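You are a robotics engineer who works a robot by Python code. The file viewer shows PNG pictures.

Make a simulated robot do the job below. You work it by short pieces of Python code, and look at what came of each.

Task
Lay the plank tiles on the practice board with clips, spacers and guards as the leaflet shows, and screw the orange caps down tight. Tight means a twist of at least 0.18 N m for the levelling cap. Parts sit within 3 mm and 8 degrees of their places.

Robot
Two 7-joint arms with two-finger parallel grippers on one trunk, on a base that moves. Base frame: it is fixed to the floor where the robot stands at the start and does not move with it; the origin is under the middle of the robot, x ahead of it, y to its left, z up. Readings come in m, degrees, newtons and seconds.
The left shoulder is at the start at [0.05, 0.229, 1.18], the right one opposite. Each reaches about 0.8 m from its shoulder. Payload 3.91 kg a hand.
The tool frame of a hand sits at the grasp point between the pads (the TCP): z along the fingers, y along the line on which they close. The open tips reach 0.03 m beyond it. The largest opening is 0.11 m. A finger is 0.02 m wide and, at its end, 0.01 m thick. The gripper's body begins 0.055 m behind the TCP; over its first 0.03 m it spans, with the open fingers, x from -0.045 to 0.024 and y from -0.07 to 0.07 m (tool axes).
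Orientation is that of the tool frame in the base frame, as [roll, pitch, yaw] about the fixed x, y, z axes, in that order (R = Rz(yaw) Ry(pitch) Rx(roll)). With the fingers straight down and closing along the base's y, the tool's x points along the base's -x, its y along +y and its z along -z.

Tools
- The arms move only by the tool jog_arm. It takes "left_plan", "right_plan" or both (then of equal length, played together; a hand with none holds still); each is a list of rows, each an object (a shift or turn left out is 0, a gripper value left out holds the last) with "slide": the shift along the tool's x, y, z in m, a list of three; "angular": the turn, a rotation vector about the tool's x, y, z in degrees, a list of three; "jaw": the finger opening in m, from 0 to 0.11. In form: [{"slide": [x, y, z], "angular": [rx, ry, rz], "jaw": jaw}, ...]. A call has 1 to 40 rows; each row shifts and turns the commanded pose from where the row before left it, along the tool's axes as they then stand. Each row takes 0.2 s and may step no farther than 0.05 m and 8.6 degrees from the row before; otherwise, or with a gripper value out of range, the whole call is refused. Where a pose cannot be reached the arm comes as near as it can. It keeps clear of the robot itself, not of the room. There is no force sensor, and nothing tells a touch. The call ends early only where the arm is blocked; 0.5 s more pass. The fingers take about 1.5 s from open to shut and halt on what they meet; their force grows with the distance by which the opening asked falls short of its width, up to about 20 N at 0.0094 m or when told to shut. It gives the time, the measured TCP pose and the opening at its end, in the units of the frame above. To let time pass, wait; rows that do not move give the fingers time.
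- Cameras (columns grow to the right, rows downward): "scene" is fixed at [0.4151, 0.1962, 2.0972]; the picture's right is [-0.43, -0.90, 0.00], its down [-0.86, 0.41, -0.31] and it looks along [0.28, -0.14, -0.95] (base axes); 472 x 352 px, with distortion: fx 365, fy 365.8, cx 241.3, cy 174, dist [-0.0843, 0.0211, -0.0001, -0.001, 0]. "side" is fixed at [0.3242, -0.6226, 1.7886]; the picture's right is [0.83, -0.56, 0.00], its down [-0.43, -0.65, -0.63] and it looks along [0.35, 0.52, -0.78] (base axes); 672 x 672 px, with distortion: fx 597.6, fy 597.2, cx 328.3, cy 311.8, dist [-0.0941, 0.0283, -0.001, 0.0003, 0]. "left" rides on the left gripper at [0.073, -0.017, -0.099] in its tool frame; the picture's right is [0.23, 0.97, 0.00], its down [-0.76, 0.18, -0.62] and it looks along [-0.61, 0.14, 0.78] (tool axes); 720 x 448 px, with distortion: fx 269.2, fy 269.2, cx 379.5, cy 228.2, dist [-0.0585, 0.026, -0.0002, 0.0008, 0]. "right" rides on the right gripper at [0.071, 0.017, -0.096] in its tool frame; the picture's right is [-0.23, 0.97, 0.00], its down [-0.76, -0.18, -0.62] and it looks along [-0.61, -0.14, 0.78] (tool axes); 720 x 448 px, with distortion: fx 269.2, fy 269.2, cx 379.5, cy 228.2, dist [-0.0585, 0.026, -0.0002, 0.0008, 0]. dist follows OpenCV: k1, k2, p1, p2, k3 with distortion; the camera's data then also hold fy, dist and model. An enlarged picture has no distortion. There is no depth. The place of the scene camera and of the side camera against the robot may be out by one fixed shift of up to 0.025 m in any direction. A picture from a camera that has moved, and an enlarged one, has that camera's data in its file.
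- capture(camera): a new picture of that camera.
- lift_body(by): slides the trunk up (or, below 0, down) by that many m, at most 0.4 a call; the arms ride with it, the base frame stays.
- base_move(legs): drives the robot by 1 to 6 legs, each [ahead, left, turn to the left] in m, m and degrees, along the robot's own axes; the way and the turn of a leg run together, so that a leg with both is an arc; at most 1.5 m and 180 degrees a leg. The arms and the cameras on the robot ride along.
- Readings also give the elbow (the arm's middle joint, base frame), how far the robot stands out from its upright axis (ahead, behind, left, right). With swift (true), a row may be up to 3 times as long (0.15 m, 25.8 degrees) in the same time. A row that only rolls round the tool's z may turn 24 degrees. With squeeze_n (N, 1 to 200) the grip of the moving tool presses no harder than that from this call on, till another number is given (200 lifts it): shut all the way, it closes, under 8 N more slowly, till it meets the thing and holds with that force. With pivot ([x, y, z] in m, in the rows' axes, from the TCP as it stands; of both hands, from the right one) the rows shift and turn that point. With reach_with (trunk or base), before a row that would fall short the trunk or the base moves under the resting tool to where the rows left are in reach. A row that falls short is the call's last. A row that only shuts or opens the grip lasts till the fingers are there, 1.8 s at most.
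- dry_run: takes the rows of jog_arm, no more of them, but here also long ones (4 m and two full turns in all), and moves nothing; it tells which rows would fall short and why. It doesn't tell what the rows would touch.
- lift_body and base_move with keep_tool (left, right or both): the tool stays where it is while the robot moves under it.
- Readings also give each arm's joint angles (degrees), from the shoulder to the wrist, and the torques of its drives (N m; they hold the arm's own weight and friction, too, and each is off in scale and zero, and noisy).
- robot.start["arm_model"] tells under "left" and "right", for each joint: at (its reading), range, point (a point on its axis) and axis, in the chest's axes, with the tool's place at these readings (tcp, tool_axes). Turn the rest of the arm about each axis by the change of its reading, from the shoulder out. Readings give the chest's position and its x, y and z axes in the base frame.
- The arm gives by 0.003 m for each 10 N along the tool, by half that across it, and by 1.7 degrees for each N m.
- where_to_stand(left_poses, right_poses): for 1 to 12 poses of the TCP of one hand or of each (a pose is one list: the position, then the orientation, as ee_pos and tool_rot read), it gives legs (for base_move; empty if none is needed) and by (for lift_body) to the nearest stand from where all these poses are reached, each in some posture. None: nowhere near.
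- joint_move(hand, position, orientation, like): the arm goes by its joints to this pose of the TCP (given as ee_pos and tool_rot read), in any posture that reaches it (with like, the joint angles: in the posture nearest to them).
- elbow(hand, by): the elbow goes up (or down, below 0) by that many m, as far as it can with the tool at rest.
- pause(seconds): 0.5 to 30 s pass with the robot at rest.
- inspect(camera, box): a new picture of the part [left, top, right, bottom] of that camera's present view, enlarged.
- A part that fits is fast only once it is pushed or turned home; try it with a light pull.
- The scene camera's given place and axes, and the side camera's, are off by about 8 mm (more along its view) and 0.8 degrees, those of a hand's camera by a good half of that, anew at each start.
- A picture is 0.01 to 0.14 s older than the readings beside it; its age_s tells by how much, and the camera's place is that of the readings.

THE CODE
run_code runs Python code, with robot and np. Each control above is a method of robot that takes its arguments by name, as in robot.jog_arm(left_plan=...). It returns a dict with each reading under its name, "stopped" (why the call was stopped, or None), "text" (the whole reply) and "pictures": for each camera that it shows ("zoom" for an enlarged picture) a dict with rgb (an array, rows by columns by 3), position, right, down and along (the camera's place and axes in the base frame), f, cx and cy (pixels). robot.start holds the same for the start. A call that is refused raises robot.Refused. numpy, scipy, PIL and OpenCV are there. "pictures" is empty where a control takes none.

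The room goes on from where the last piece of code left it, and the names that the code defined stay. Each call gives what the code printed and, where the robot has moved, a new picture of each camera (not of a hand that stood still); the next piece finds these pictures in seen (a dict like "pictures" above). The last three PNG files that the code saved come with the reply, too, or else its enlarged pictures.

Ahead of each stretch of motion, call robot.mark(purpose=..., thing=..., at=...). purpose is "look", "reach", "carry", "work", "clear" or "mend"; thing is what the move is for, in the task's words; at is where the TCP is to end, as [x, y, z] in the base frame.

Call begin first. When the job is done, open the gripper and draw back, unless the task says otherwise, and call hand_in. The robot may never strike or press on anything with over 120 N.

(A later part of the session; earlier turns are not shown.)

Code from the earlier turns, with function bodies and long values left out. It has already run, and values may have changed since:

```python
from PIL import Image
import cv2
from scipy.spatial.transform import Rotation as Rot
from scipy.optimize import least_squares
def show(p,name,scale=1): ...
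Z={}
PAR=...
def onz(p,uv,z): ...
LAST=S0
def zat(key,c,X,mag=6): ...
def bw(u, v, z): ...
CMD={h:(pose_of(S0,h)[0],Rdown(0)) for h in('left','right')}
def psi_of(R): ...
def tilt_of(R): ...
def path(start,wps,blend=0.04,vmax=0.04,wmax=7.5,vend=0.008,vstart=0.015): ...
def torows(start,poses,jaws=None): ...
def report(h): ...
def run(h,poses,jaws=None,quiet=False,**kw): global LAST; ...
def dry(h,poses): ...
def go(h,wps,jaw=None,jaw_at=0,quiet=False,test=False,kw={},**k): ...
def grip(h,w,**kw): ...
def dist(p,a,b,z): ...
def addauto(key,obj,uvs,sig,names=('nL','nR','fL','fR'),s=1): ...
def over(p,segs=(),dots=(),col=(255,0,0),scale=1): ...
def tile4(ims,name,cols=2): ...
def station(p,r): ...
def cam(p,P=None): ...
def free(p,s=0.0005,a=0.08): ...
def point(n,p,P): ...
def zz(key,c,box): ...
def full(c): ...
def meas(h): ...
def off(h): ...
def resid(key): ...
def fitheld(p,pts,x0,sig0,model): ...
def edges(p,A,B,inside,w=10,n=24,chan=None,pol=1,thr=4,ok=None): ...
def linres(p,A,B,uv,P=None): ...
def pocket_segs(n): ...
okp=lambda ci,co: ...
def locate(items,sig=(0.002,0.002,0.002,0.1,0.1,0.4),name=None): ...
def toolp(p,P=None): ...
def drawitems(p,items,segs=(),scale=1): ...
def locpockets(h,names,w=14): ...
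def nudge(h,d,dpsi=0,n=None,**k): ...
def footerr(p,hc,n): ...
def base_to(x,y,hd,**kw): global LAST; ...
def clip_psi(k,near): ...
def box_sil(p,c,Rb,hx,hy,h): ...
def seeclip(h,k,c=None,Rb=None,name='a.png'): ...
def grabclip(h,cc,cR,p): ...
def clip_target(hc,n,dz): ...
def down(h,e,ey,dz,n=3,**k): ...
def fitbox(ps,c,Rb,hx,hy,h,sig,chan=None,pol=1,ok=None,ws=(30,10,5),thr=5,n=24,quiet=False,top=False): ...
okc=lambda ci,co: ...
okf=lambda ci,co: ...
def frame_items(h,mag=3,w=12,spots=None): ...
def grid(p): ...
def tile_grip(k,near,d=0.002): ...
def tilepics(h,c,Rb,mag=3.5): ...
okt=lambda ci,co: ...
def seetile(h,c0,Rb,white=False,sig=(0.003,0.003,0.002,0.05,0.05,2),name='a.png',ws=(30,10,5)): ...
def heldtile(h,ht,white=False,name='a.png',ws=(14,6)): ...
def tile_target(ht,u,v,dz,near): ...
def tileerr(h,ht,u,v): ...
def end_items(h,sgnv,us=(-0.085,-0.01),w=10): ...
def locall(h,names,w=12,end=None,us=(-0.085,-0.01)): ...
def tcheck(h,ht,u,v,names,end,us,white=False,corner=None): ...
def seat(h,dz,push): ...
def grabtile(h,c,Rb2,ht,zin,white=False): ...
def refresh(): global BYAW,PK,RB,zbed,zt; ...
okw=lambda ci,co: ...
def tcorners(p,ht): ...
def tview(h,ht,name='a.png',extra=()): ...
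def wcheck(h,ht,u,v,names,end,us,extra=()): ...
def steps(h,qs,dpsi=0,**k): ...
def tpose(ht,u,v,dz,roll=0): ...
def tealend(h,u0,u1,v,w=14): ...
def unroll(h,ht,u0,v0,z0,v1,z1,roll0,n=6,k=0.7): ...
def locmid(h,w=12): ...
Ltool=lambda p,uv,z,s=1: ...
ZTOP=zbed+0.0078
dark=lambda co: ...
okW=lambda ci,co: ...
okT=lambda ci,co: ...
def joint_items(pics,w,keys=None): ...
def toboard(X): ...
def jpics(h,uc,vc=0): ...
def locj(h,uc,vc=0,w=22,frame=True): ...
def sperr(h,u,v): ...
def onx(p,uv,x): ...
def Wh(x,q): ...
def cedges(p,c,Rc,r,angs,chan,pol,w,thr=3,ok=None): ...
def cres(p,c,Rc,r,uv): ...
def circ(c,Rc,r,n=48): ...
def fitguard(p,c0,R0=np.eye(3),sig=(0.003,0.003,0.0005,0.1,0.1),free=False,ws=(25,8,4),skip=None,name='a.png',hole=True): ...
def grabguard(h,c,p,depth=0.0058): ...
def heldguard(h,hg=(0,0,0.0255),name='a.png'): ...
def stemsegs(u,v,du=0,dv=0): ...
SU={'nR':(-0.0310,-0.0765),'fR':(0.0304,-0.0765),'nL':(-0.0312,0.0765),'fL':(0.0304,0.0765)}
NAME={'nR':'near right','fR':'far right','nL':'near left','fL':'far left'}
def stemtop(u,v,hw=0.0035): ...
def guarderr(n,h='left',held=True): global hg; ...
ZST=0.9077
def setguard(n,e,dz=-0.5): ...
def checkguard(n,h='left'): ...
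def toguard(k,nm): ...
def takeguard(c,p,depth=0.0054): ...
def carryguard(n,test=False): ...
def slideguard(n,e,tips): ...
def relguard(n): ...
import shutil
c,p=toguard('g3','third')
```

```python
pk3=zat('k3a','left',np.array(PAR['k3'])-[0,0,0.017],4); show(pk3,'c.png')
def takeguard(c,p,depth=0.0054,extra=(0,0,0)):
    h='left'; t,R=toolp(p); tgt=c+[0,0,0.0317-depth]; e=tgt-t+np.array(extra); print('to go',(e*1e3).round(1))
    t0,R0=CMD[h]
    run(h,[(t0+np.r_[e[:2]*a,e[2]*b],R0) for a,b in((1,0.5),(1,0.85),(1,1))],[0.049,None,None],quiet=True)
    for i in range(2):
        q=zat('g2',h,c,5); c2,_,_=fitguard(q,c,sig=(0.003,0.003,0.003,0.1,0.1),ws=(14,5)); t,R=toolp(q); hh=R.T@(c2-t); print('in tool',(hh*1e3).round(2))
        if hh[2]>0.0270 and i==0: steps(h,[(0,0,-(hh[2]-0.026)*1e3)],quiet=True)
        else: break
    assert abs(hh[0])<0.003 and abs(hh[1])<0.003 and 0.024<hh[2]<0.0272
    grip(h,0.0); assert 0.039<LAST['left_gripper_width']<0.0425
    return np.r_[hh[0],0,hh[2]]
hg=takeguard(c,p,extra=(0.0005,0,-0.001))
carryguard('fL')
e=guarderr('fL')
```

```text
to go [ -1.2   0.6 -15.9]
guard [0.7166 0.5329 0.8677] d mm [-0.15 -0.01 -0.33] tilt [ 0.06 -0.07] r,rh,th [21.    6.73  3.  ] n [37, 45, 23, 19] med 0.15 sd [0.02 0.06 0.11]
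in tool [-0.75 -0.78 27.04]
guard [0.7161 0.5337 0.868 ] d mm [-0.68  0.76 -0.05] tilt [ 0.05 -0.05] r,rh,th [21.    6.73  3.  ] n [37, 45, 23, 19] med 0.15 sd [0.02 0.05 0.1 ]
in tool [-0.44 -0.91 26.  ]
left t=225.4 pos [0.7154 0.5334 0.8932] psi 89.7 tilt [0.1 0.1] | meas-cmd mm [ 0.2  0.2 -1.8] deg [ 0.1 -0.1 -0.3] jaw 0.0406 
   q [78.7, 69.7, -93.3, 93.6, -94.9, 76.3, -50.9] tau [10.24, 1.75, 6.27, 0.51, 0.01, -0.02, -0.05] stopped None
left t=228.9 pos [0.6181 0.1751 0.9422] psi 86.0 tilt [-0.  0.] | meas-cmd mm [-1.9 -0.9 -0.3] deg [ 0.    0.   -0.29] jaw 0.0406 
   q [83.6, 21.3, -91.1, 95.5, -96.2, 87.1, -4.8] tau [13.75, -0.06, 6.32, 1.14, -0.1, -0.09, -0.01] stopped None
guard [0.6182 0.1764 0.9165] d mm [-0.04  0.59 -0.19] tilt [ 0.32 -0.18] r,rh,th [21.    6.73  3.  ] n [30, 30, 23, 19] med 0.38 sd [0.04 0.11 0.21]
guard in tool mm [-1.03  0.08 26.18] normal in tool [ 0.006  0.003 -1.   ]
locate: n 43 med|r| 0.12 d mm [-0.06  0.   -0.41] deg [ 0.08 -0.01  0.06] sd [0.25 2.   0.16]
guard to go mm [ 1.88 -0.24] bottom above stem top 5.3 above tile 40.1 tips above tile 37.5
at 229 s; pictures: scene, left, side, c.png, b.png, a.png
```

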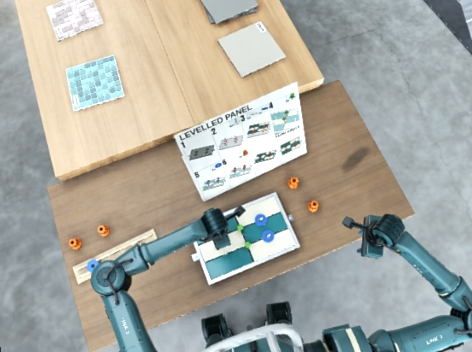

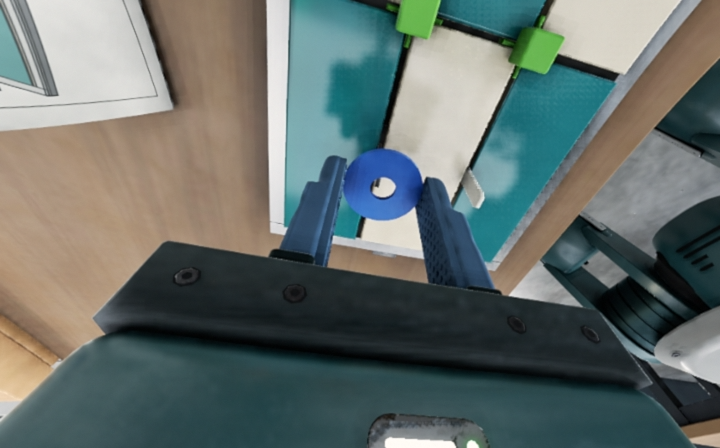

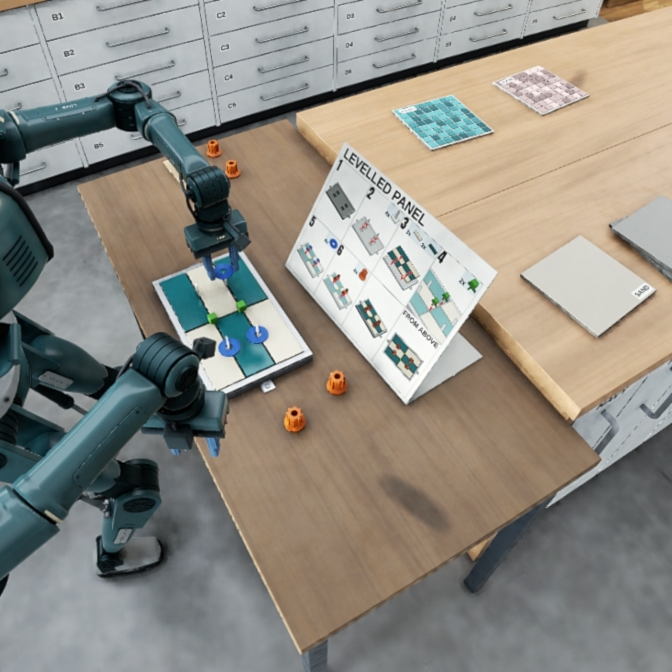

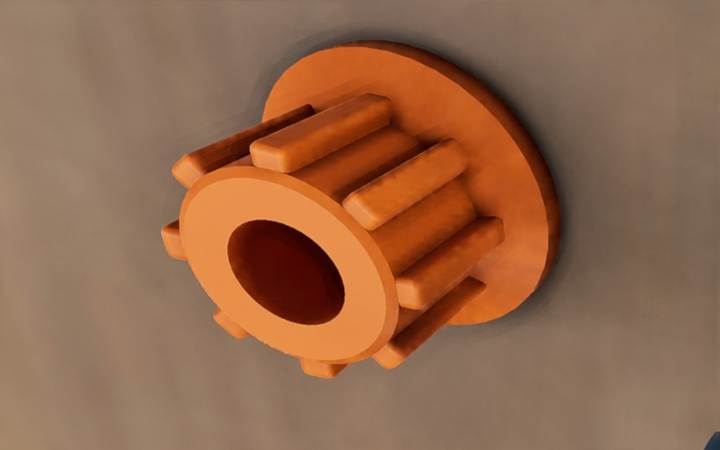

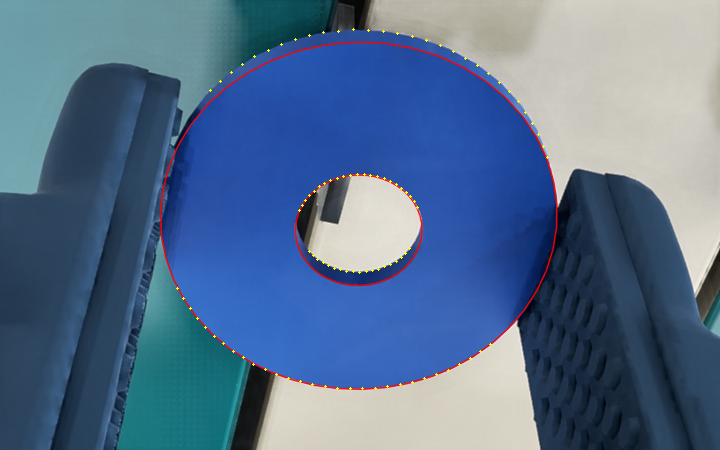

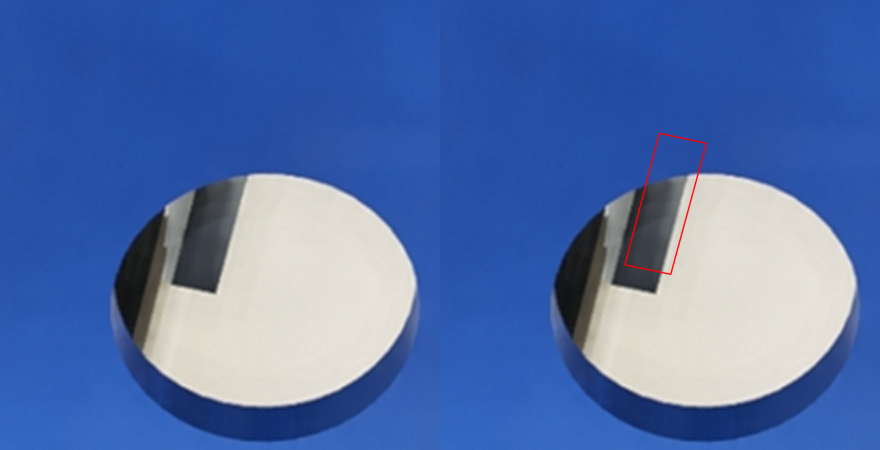

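```python
def stemfrom(uvs,far=True,key='hg'):
    p=Z[key]; X=np.mean([onz(p,((u+500+0.5)/2-0.5,(v+250+0.5)/2-0.5),ZST) for u,v in uvs],0)
    s=toboard(X)[:2]-np.array([0,0.0035 if far else -0.0035 if far is not None else 0]); t,R=toolp(p); q=toboard(t+R@hg)[:2]
    print('stem at',(s*1e3).round(2),'to go',((s-q)*1e3).round(2)); return (s-q)*1e3
e=stemfrom([(171,284),(216,293)])
steps('left',[(e[0]-0.3,e[1],-2),(e[0]-0.3,e[1],-6),(e[0]-0.3,e[1],-9)],0)
e=guarderr('fL')
```

```text
stem at [30.8  77.67] to go [2.28 0.93]
left t=229.8 pos [0.6217 0.1761 0.9331] psi 86.0 tilt [-0.  0.] | meas-cmd mm [-0.3 -0.7 -0.4] deg [ 0.    0.   -0.29] jaw 0.0406 
   q [82.8, 21.4, -91.6, 94.7, -97.0, 86.2, -5.5] tau [13.98, -0.6, 6.45, 0.74, -0.06, -0.08, -0.08] stopped None
guard [0.6216 0.1768 0.9068] d mm [ 0.01 -0.08  0.17] tilt [ 0.16 -0.19] r,rh,th [21.    6.73  3.  ] n [30, 30, 23, 19] med 0.26 sd [0.04 0.1  0.2 ]
guard in tool mm [-0.95  0.06 26.01] normal in tool [ 0.003  0.003 -1.   ]
locate: n 43 med|r| 0.09 d mm [-0.23  0.01 -0.19] deg [ 0.04 -0.    0.05] sd [0.24 2.   0.17]
guard to go mm [-1.31 -0.86] bottom above stem top -4.1 above tile 30.6 tips above tile 28.0
at 230 s; pictures: scene, left, side, b.png, a.png
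```

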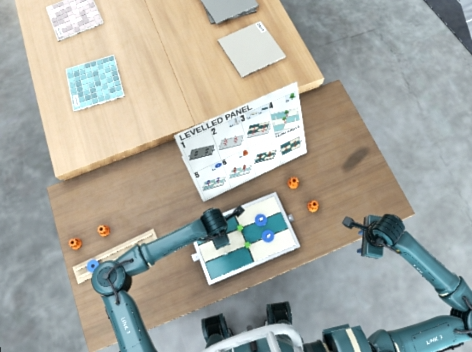

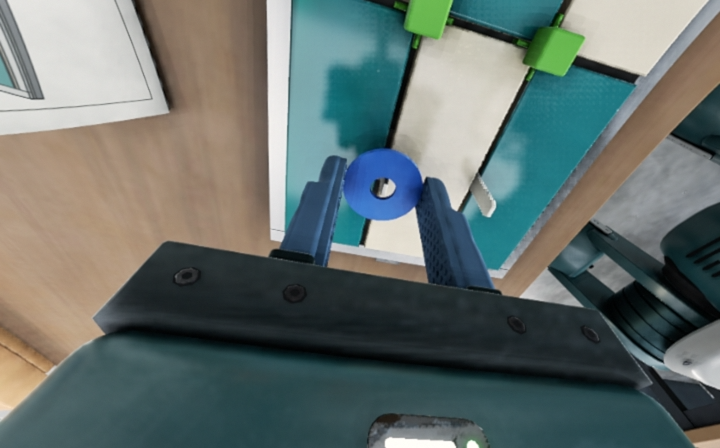

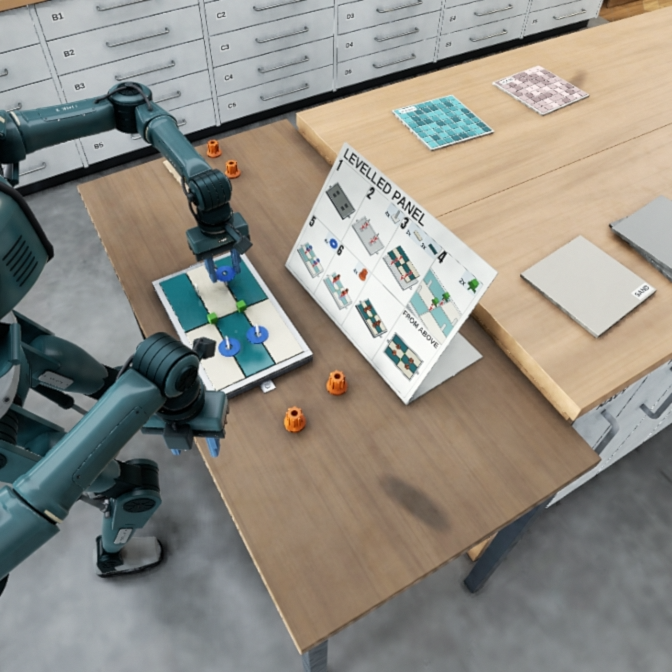

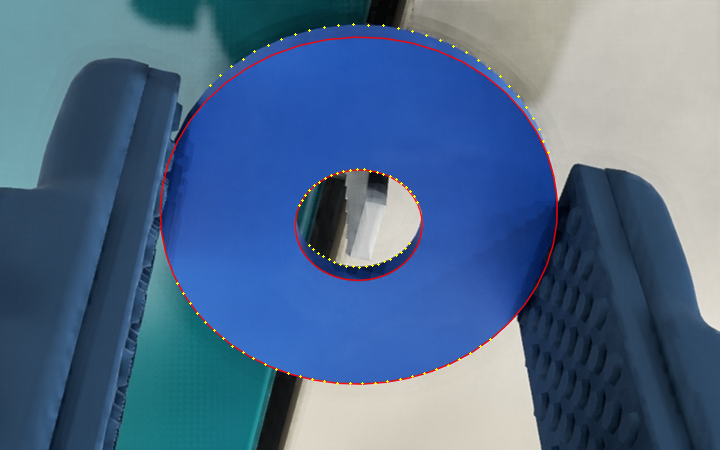

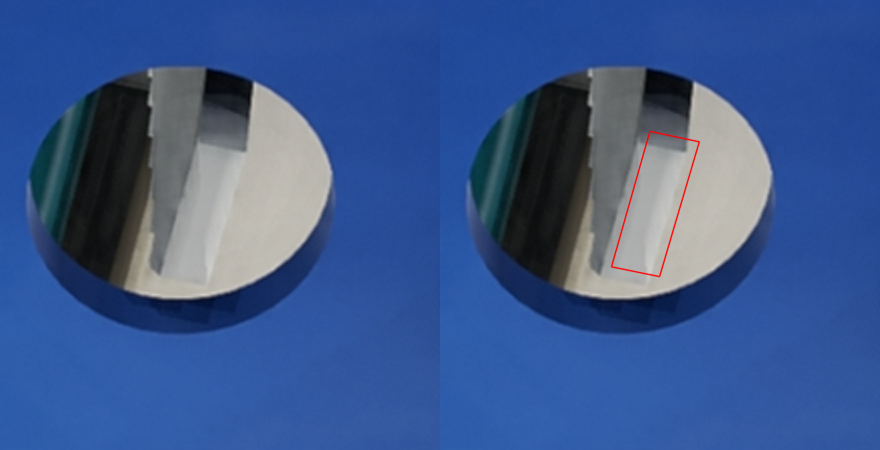

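```python
e=stemfrom([(161,276),(207,284)])
e=slideguard('fL',(e[0],e[1]),28.0)
```

```text
stem at [30.77 77.06] to go [-0.94 -0.3 ]
left t=231.3 pos [0.6201 0.1775 0.9062] psi 86.0 tilt [-0.09  0.11] | meas-cmd mm [-1.   0.9 -0.3] deg [ 0.11  0.09 -0.29] jaw 0.0406 
   q [80.3, 21.3, -93.3, 94.0, -99.4, 83.9, -5.7] tau [13.9, -0.63, 6.29, 1.04, -0.13, -0.07, -0.06] stopped None
guard [0.6203 0.1791 0.8807] d mm [ 0.02 -0.14  0.26] tilt [-0.01 -0.19] r,rh,th [21.    6.73  3.  ] n [30, 27, 23, 12] med 0.19 sd [0.03 0.1  0.19]
guard in tool mm [-0.81  0.03 25.75] normal in tool [-0.     0.003 -1.   ]
locate: n 46 med|r| 0.08 d mm [-0.08  0.01 -0.1 ] deg [ 0.03 -0.    0.03] sd [0.22 2.   0.15]
guard to go mm [ 0.01 -3.09] bottom above stem top -30.1 above tile 4.6 tips above tile 1.6
at 231 s; pictures: scene, left, side, b.png, a.png
```

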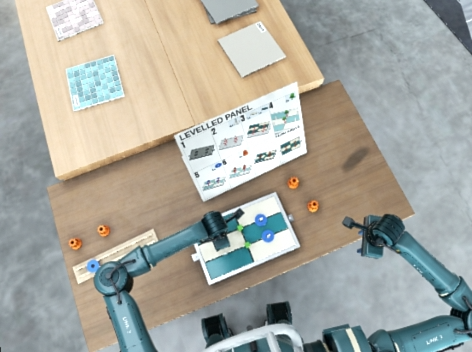

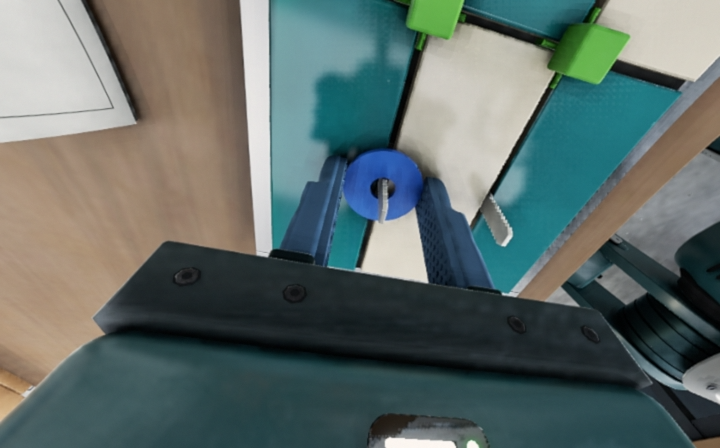

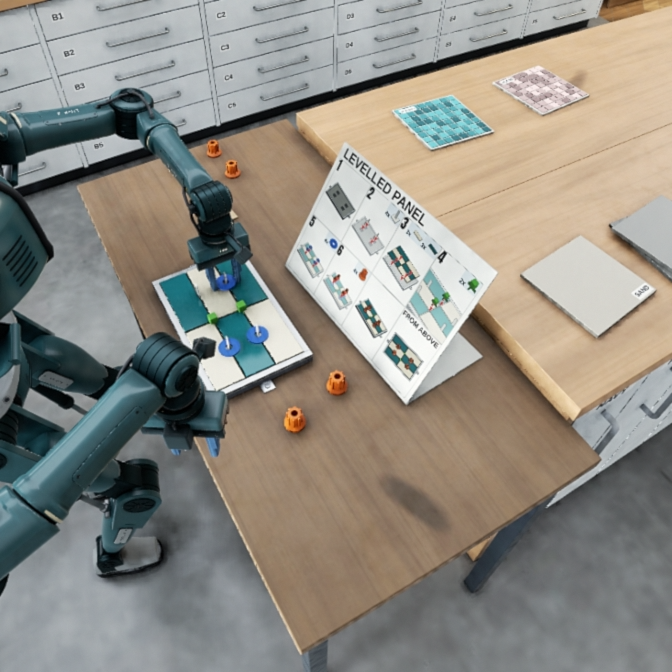

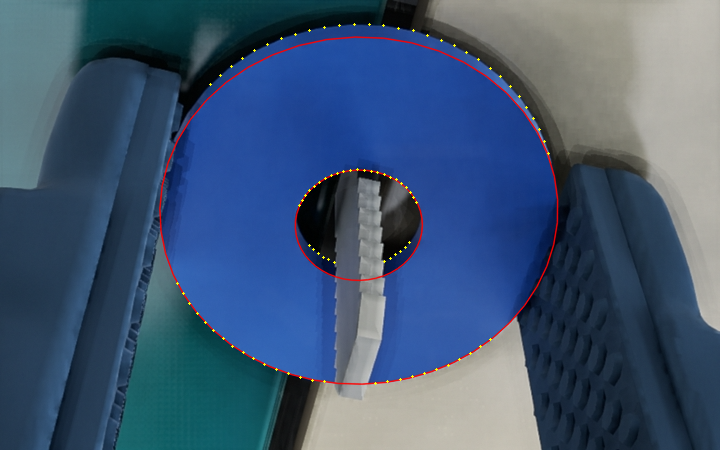

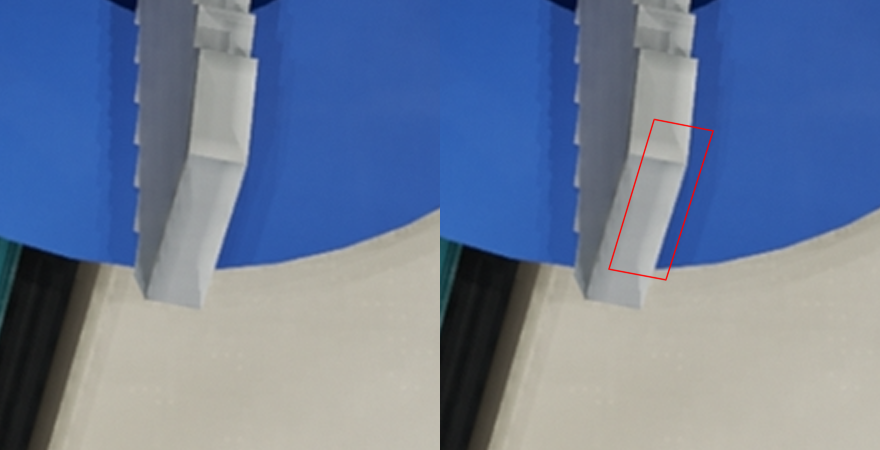

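```python
e=stemfrom([(146,297),(202,307)])
steps('left',[(0.3,-0.9,-0.8)],0,quiet=True)
c=relguard('fL'); shutil.copy('a.png','b.png')
assert abs(c[2]-ZTOP-0.003)<0.002
c,p=toguard('g4','fourth')
```

```text
stem at [30.93 77.99] to go [ 0.54 -1.6 ]
left t=232.4 pos [0.6199 0.1771 0.9053] psi 86.0 tilt [-0.  0.] | meas-cmd mm [-1.4  1.4 -0.4] deg [ 0.    0.   -0.29] jaw 0.0487 
   q [80.3, 21.2, -93.3, 94.0, -99.6, 83.7, -5.7] tau [13.89, -0.4, 6.38, 1.03, -0.04, -0.02, -0.05] stopped None
locate: n 47 med|r| 0.10 d mm [ 0.22 -0.01 -0.47] deg [ 0.08 -0.01  0.08] sd [0.22 2.   0.15]
guard [0.62   0.1777 0.8767] d mm [-0.    1.62  0.72] tilt [ 0.05 -0.44] r,rh,th [21.    6.73  3.  ] n [37, 42] med 0.21 sd [0.04 0.08 0.15]
guard on board mm [-0.11  1.62  0.72]
left t=236.2 pos [0.7172 0.6008 0.9102] psi 89.4 tilt [-0.  0.] | meas-cmd mm [ 1.7  1.4 -1.8] deg [ 0.  -0.  -0.6] jaw 0.0539 
   q [75.6, 76.1, -87.4, 89.0, -93.3, 78.6, -62.5] tau [9.21, 2.78, 6.06, 0.73, -0.03, -0.03, -0.1] stopped None
guard [0.715  0.6002 0.8681] d mm [-0.51  0.77 -0.1 ] tilt [ 0.04 -0.04] r,rh,th [21.    6.73  3.  ] n [37, 45, 23, 19] med 0.13 sd [0.03 0.05 0.11]
in tool [ 1.29  3.19 42.31]
at 236 s; pictures: scene, left, side, b.png, a.png
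```

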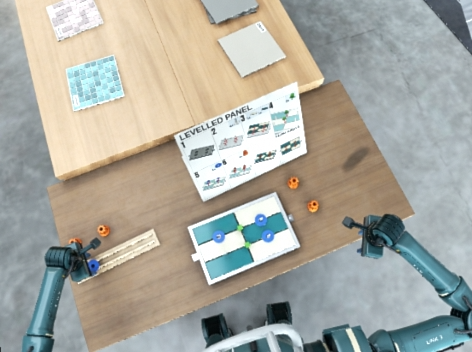

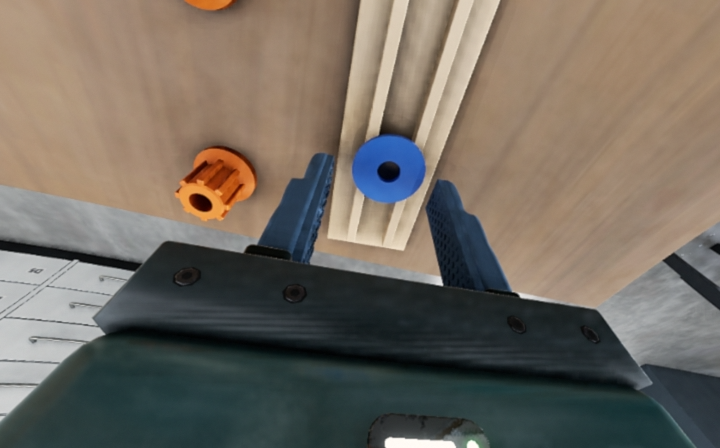

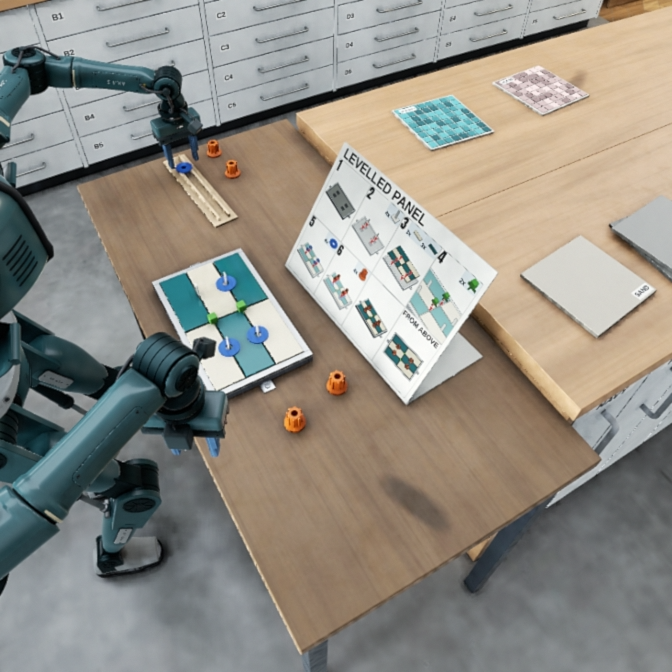

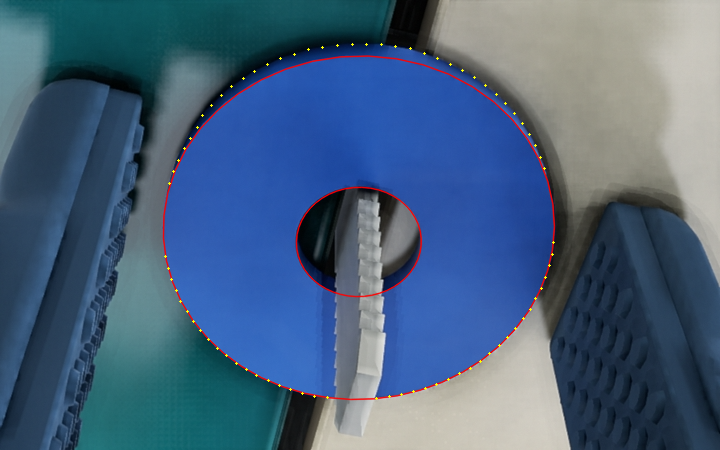

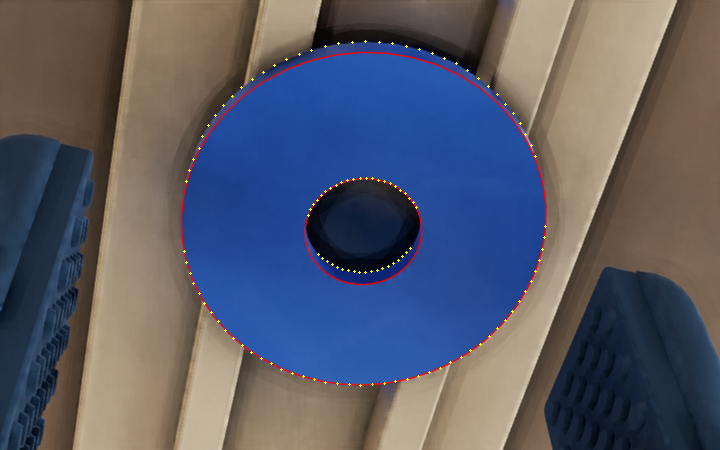

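```python
pk4=zat('k4a','left',np.array(PAR['k4'])-[0,0,0.017],4); show(pk4,'c.png')
hg=takeguard(c,p,extra=(0.001,0.0005,-0.001))
carryguard('nL')
e=guarderr('nL')
```

```text
to go [ -2.2  -0.7 -17. ]
guard [0.7151 0.6    0.868 ] d mm [ 0.15 -0.15 -0.12] tilt [ 0.02 -0.05] r,rh,th [21.    6.73  3.  ] n [37, 45, 23, 19] med 0.15 sd [0.02 0.05 0.1 ]
in tool [-1.22 -0.01 25.49]
left t=238.2 pos [0.7153 0.5994 0.8927] psi 89.7 tilt [ 0. -0.] | meas-cmd mm [ 2.1  0.8 -2.3] deg [-0.  -0.  -0.3] jaw 0.041 
   q [75.7, 75.7, -90.6, 89.2, -93.4, 75.4, -61.5] tau [9.17, 2.6, 6.22, 0.38, -0.02, 0.02, -0.08] stopped None
left t=242.1 pos [0.5572 0.1814 0.9435] psi 86.1 tilt [-0.21 -0.19] | meas-cmd mm [-1.3  1.4  1. ] deg [-0.19  0.21 -0.19] jaw 0.041 
   q [84.0, 22.4, -92.5, 108.1, -96.6, 87.0, 7.0] tau [12.63, 0.11, 6.31, 1.14, -0.08, -0.05, -0.05] stopped None
guard [0.5568 0.1833 0.9173] d mm [-0.12  0.16 -0.32] tilt [0.47 0.06] r,rh,th [21.    6.73  3.  ] n [30, 30, 23, 19] med 0.33 sd [0.04 0.1  0.2 ]
guard in tool mm [-1.38  0.13 25.8 ] normal in tool [ 0.008 -0.002 -1.   ]
locate: n 54 med|r| 0.07 d mm [ 0.11 -0.01  0.  ] deg [ 0.   -0.    0.13] sd [0.27 2.   0.1 ]
guard to go mm [ 1.8  -3.15] bottom above stem top 6.6 above tile 41.3 tips above tile 38.4
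at 242 s; pictures: scene, left, side, c.png, b.png, a.png
```

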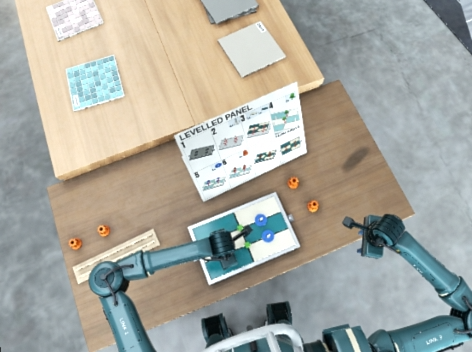

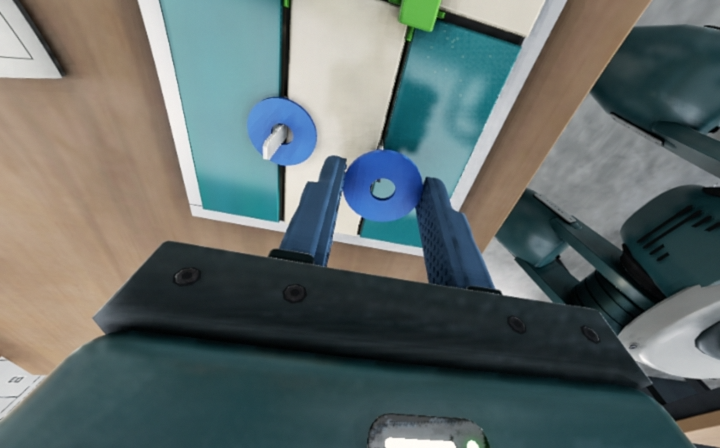

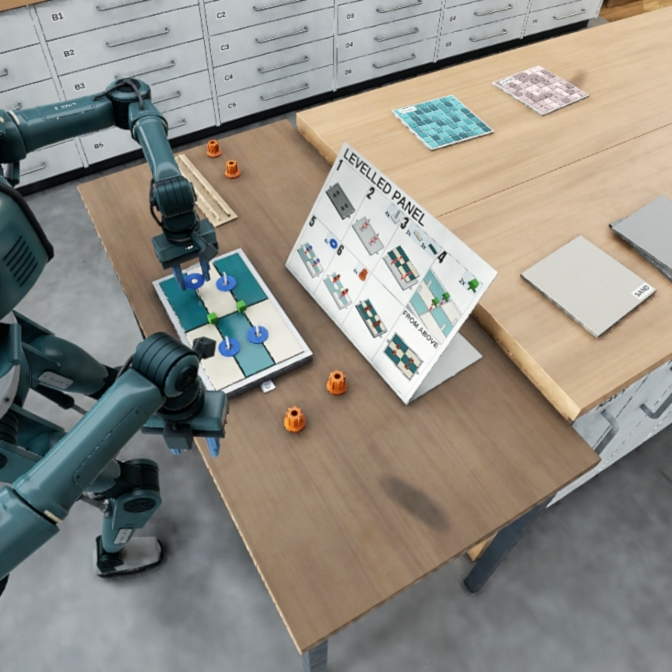

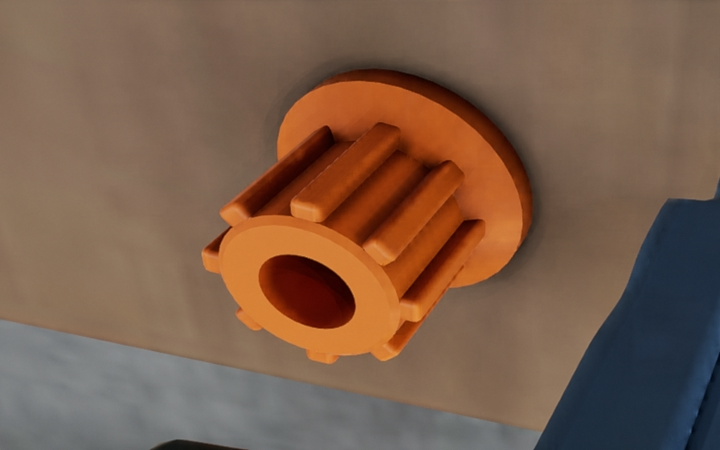

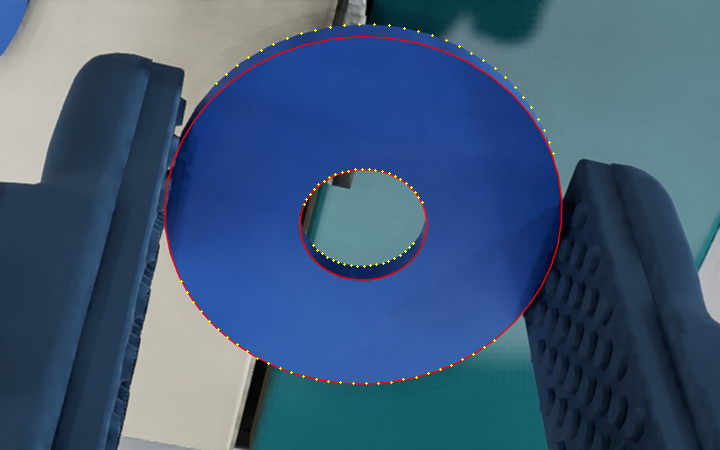

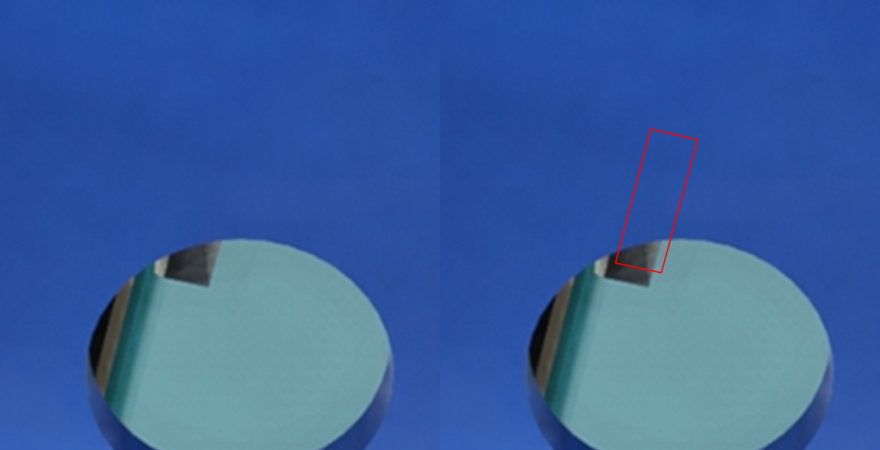

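```python
e=stemfrom([(164,277),(209,287)])
a,b=e[0]-0.6,e[1]+0.4
steps('left',[(a,b,-2.5),(a,b,-6.5),(a,b,-10)],0)
e=guarderr('nL')
```

```text
stem at [-30.86  77.37] to go [ 2.14 -2.28]
left t=243.1 pos [0.5584 0.1791 0.9318] psi 86.2 tilt [-0.31 -0.18] | meas-cmd mm [-1.5  1.1 -0.7] deg [-0.18  0.31 -0.09] jaw 0.041 
   q [83.0, 21.8, -93.2, 106.9, -97.8, 86.1, 6.6] tau [12.09, -0.95, 6.26, 0.57, -0.14, -0.04, -0.03] stopped None
guard [0.559  0.1804 0.9068] d mm [ 0.02 -0.09  0.14] tilt [0.28 0.06] r,rh,th [21.    6.73  3.  ] n [30, 30, 23, 19] med 0.28 sd [0.04 0.1  0.19]
guard in tool mm [-1.29  0.11 25.66] normal in tool [ 0.005 -0.001 -1.   ]
locate: n 54 med|r| 0.08 d mm [ 0.   -0.    0.12] deg [ 0.04 -0.    0.04] sd [0.26 2.   0.1 ]
guard to go mm [-0.41 -0.45] bottom above stem top -3.8 above tile 30.9 tips above tile 27.9
at 243 s; pictures: scene, left, side, b.png, a.png
```

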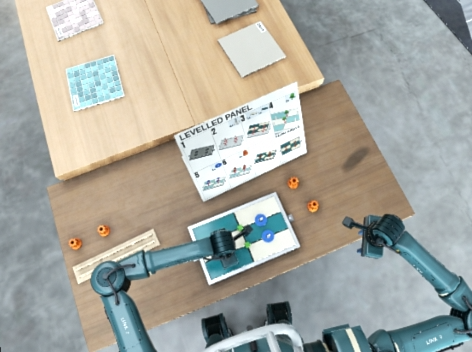

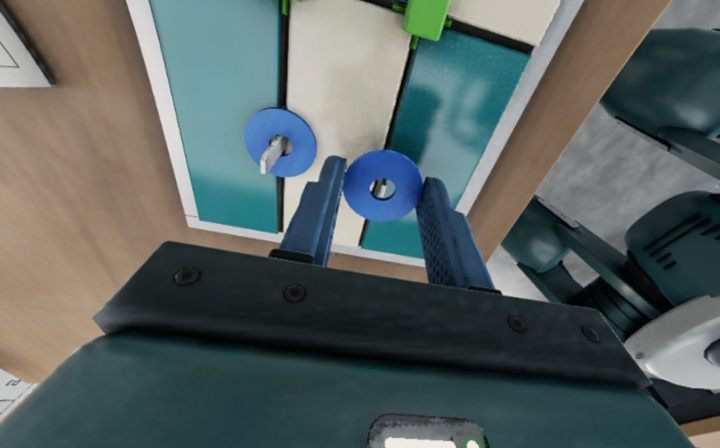

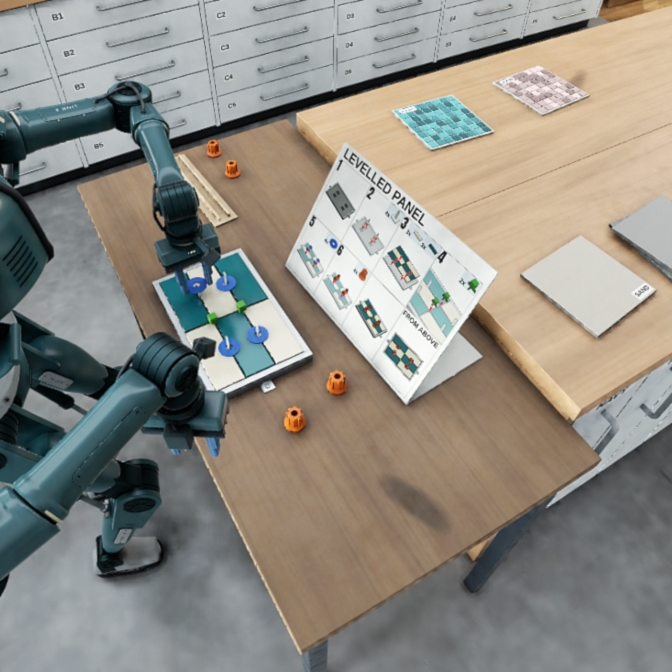

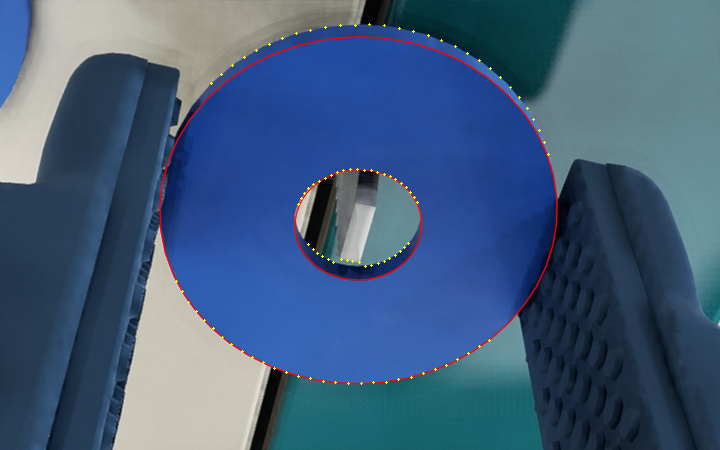

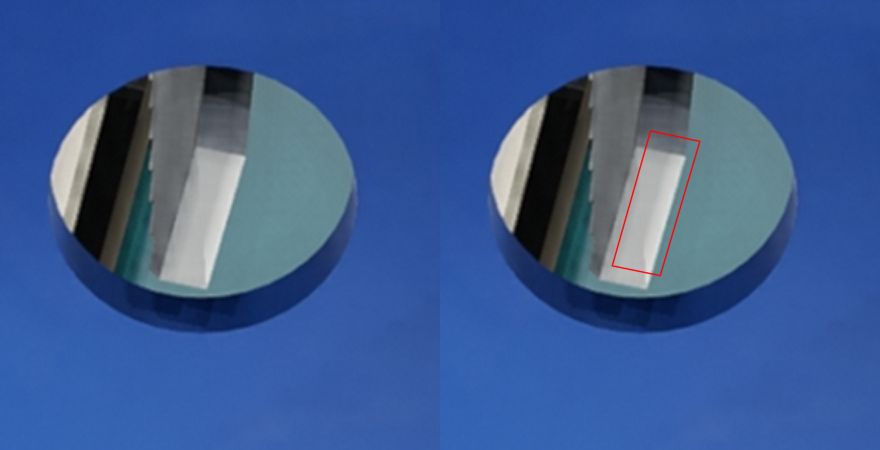

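```python
e=stemfrom([(160,280),(208,289)])
e=slideguard('nL',(0.0,-0.1),27.9)
```

```text
stem at [-30.87  77.35] to go [-0.08  0.4 ]
left t=244.8 pos [0.5597 0.1793 0.9056] psi 86.1 tilt [-0.21 -0.19] | meas-cmd mm [-0.2  1.4  0. ] deg [-0.19  0.21 -0.19] jaw 0.041 
   q [80.4, 21.6, -95.3, 105.6, -100.9, 83.8, 6.0] tau [12.57, -0.78, 6.12, 0.79, -0.08, -0.05, -0.04] stopped None
guard [0.5599 0.1801 0.8807] d mm [ 0.07 -0.19  0.34] tilt [-0.05  0.19] r,rh,th [21.    6.73  3.  ] n [30, 27, 23, 12] med 0.20 sd [0.03 0.1  0.2 ]
guard in tool mm [-1.11  0.03 25.32] normal in tool [-0.001 -0.003 -1.   ]
locate: n 54 med|r| 0.07 d mm [-0.03  0.   -0.42] deg [ 0.08 -0.    0.12] sd [0.24 2.   0.08]
guard to go mm [-1.37 -0.22] bottom above stem top -30.5 above tile 4.3 tips above tile 0.9
at 245 s; pictures: scene, left, side, b.png, a.png
```

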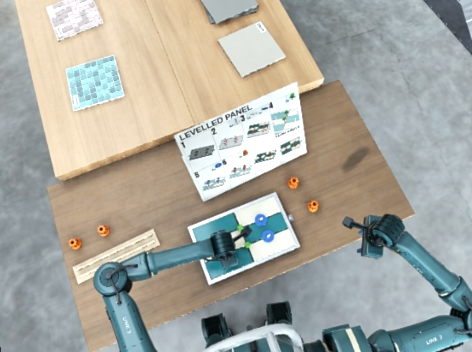

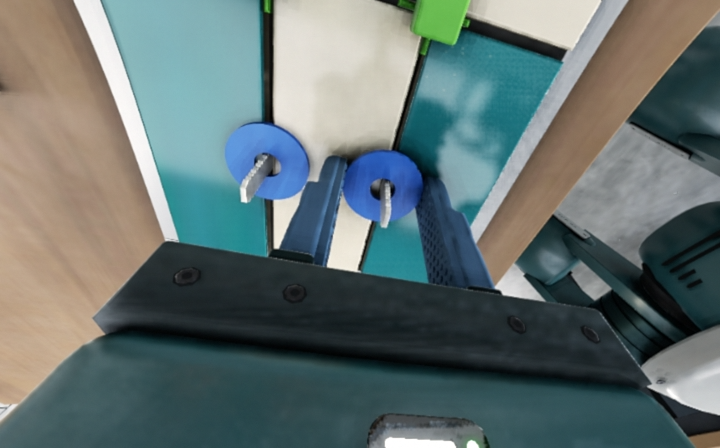

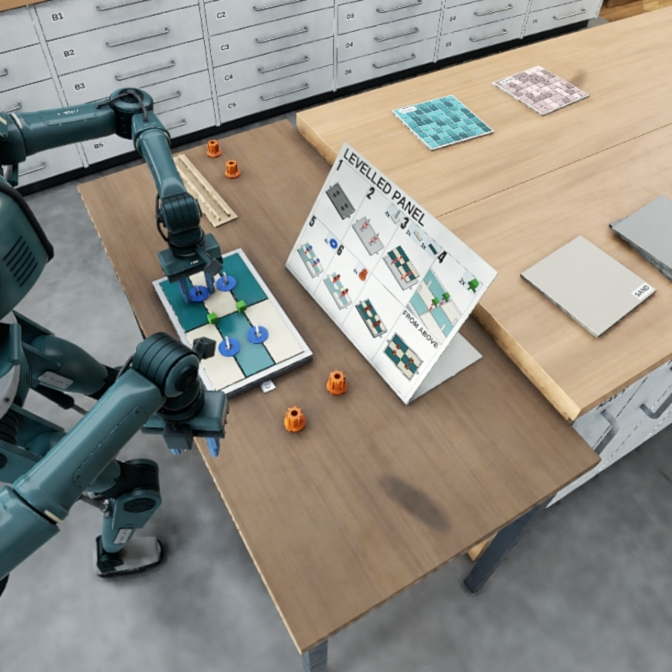

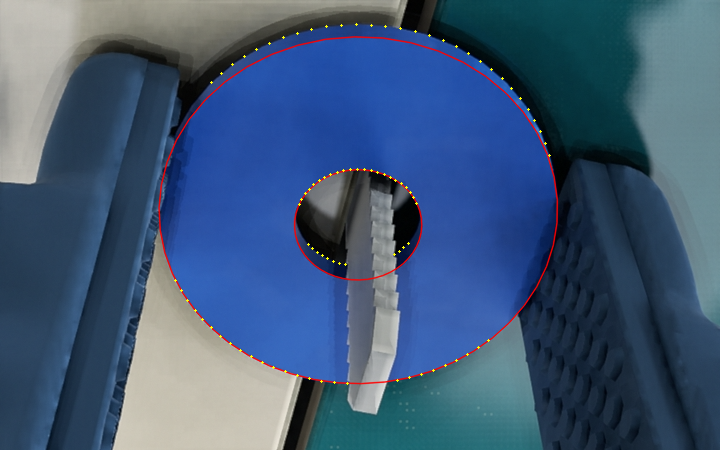

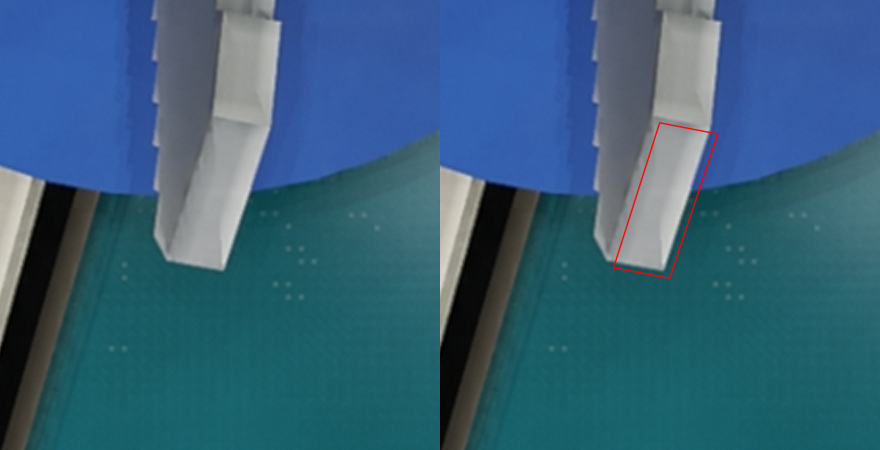

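```python
c=relguard('nL')
ORG=(1.0,0,-1.0)
CP=dict(rf=0.019,rb=0.0063,H=0.035,tf=0.004,rr=0.0145)
def fitcap(ps,c0,R0=np.eye(3),sig=(0.003,0.003,0.0007,0.05,0.05),free=False,ws=(25,8,4),name='a.png',span=70,quiet=False):
    """c0: centre of the top face"""
    x=np.zeros(8); s=np.r_[sig[:3],np.radians(sig[3:]),[0.0007 if free else 1e-6]*3]
    def un(x): return c0+x[:3],Rot.from_rotvec([x[3],x[4],0]).as_matrix()@R0,CP['rf']+x[5],CP['rb']+x[6],CP['H']+x[7]
    for w in ws:
        c,Rc,r,rb,H=un(x); E=[]
        for p in ps:
            o=Rc.T@(cam(p)[0]-c); a0=np.arctan2(o[1],o[0]); dn=-Rc[:,2]
            E+=[(p,1,cedges(p,c+dn*H,Rc,r,a0+np.radians(np.arange(-span,span+1,3)),ORG,1,w)),(p,0,cedges(p,c,Rc,rb,np.radians(np.arange(0,360,8)),(0.6,0.4,0),-1,w))]
        def res(x):
            c,Rc,r,rb,H=un(x)
            return np.concatenate([cres(p,c-Rc[:,2]*H*b,Rc,r if b else rb,uv) for p,b,uv in E]+[x/s])
        so=least_squares(res,x,x_scale=s); so=least_squares(res,so.x,x_scale=s,loss='cauchy',f_scale=1.0); x=so.x
    c,Rc,r,rb,H=un(x); sd=np.sqrt(np.diag(np.linalg.inv(so.jac.T@so.jac)))
    if not quiet: print('cap',c.round(4),'d mm',(x[:3]*1e3).round(2),'tilt',np.degrees(x[3:5]).round(2),'rf,rb,H',np.round([r*1e3,rb*1e3,H*1e3],2),'n',[len(e[2]) for e in E],'med %.2f'%np.median(np.abs(so.fun[:-8])),'sd',(sd[:3]*1e3).round(2))
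    p=ps[0]; im=over(p,circ(c-Rc[:,2]*H,Rc,r)+circ(c,Rc,rb),col=(0,255,255))
    for q,b,uv in E:
        if q is p:
            for u in uv: cv2.circle(im,tuple(np.round(u).astype(int).tolist()),1,(255,255,0),-1)
    if name: Image.fromarray(im).save(name)
    return c,Rc
def ribphase(p,c,uvs,dz=-0.0015):
    X=np.array([onz(p,u,c[2]+dz) for u in uvs])-c; a=np.arctan2(X[:,1],X[:,0]); ph=np.degrees(np.angle(np.exp(8j*a).sum()))/8
    print('rib r',(np.hypot(X[:,0],X[:,1])*1e3).round(1),'ang',np.degrees(a).round(1),'phase %.1f'%ph); return ph
c3,_=fitcap([pk3],np.array(PAR['k3']),free=True,name='b.png')
ph3=ribphase(pk3,c3,[(268,155),(362,208),(412,293),(388,358),(320,368),(230,322),(173,240),(187,172)])
c4,_=fitcap([pk4],np.array(PAR['k4']),free=True,name='c.png')
ph4=ribphase(pk4,c4,[(308,209),(379,252),(412,312),(383,353),(320,358),(248,318),(211,259),(233,213)])
```

```text
left t=245.3 pos [0.5597 0.1792 0.9054] psi 86.2 tilt [-0.21 -0.19] | meas-cmd mm [-0.2  1.3 -0.2] deg [-0.19  0.21 -0.09] jaw 0.0488 
   q [80.4, 21.6, -95.3, 105.6, -100.9, 83.8, 6.0] tau [12.73, -0.7, 6.06, 1.05, -0.03, -0.03, -0.03] stopped None
locate: n 52 med|r| 0.07 d mm [-0.07  0.   -0.46] deg [ 0.09 -0.    0.07] sd [0.24 2.   0.09]
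guard [0.5598 0.1801 0.8766] d mm [1.26 0.14 0.64] tilt [ 0.01 -0.24] r,rh,th [21.    6.73  3.  ] n [37, 41] med 0.22 sd [0.04 0.08 0.16]
guard on board mm [0.44 0.22 0.64]
cap [0.8158 0.5272 0.8847] d mm [ 0.2   0.27 -0.01] tilt [-0.01 -0.01] rf,rb,H [18.98  6.33 29.86] n [47, 45] med 0.08 sd [0.44 0.36 0.68]
rib r [13.3 13.4 13.5 13.3 13.  12.9 13.2 13.1] ang [ -90.3 -134.3 -179.2  133.9   92.    44.4   -1.8  -44.5] phase 0.0
cap [0.8149 0.6329 0.8849] d mm [0.04 0.64 0.01] tilt [-0. -0.] rf,rb,H [19.04  6.31 29.76] n [47, 45] med 0.09 sd [0.43 0.56 0.67]
rib r [13.4 13.1 13.4 13.2 13.6 13.  13.2 13.2] ang [ -97.6 -141.   173.7  128.    84.4   38.    -7.4  -51.2] phase -6.7
at 245 s; pictures: scene, left, side, a.png, b.png, c.png
```

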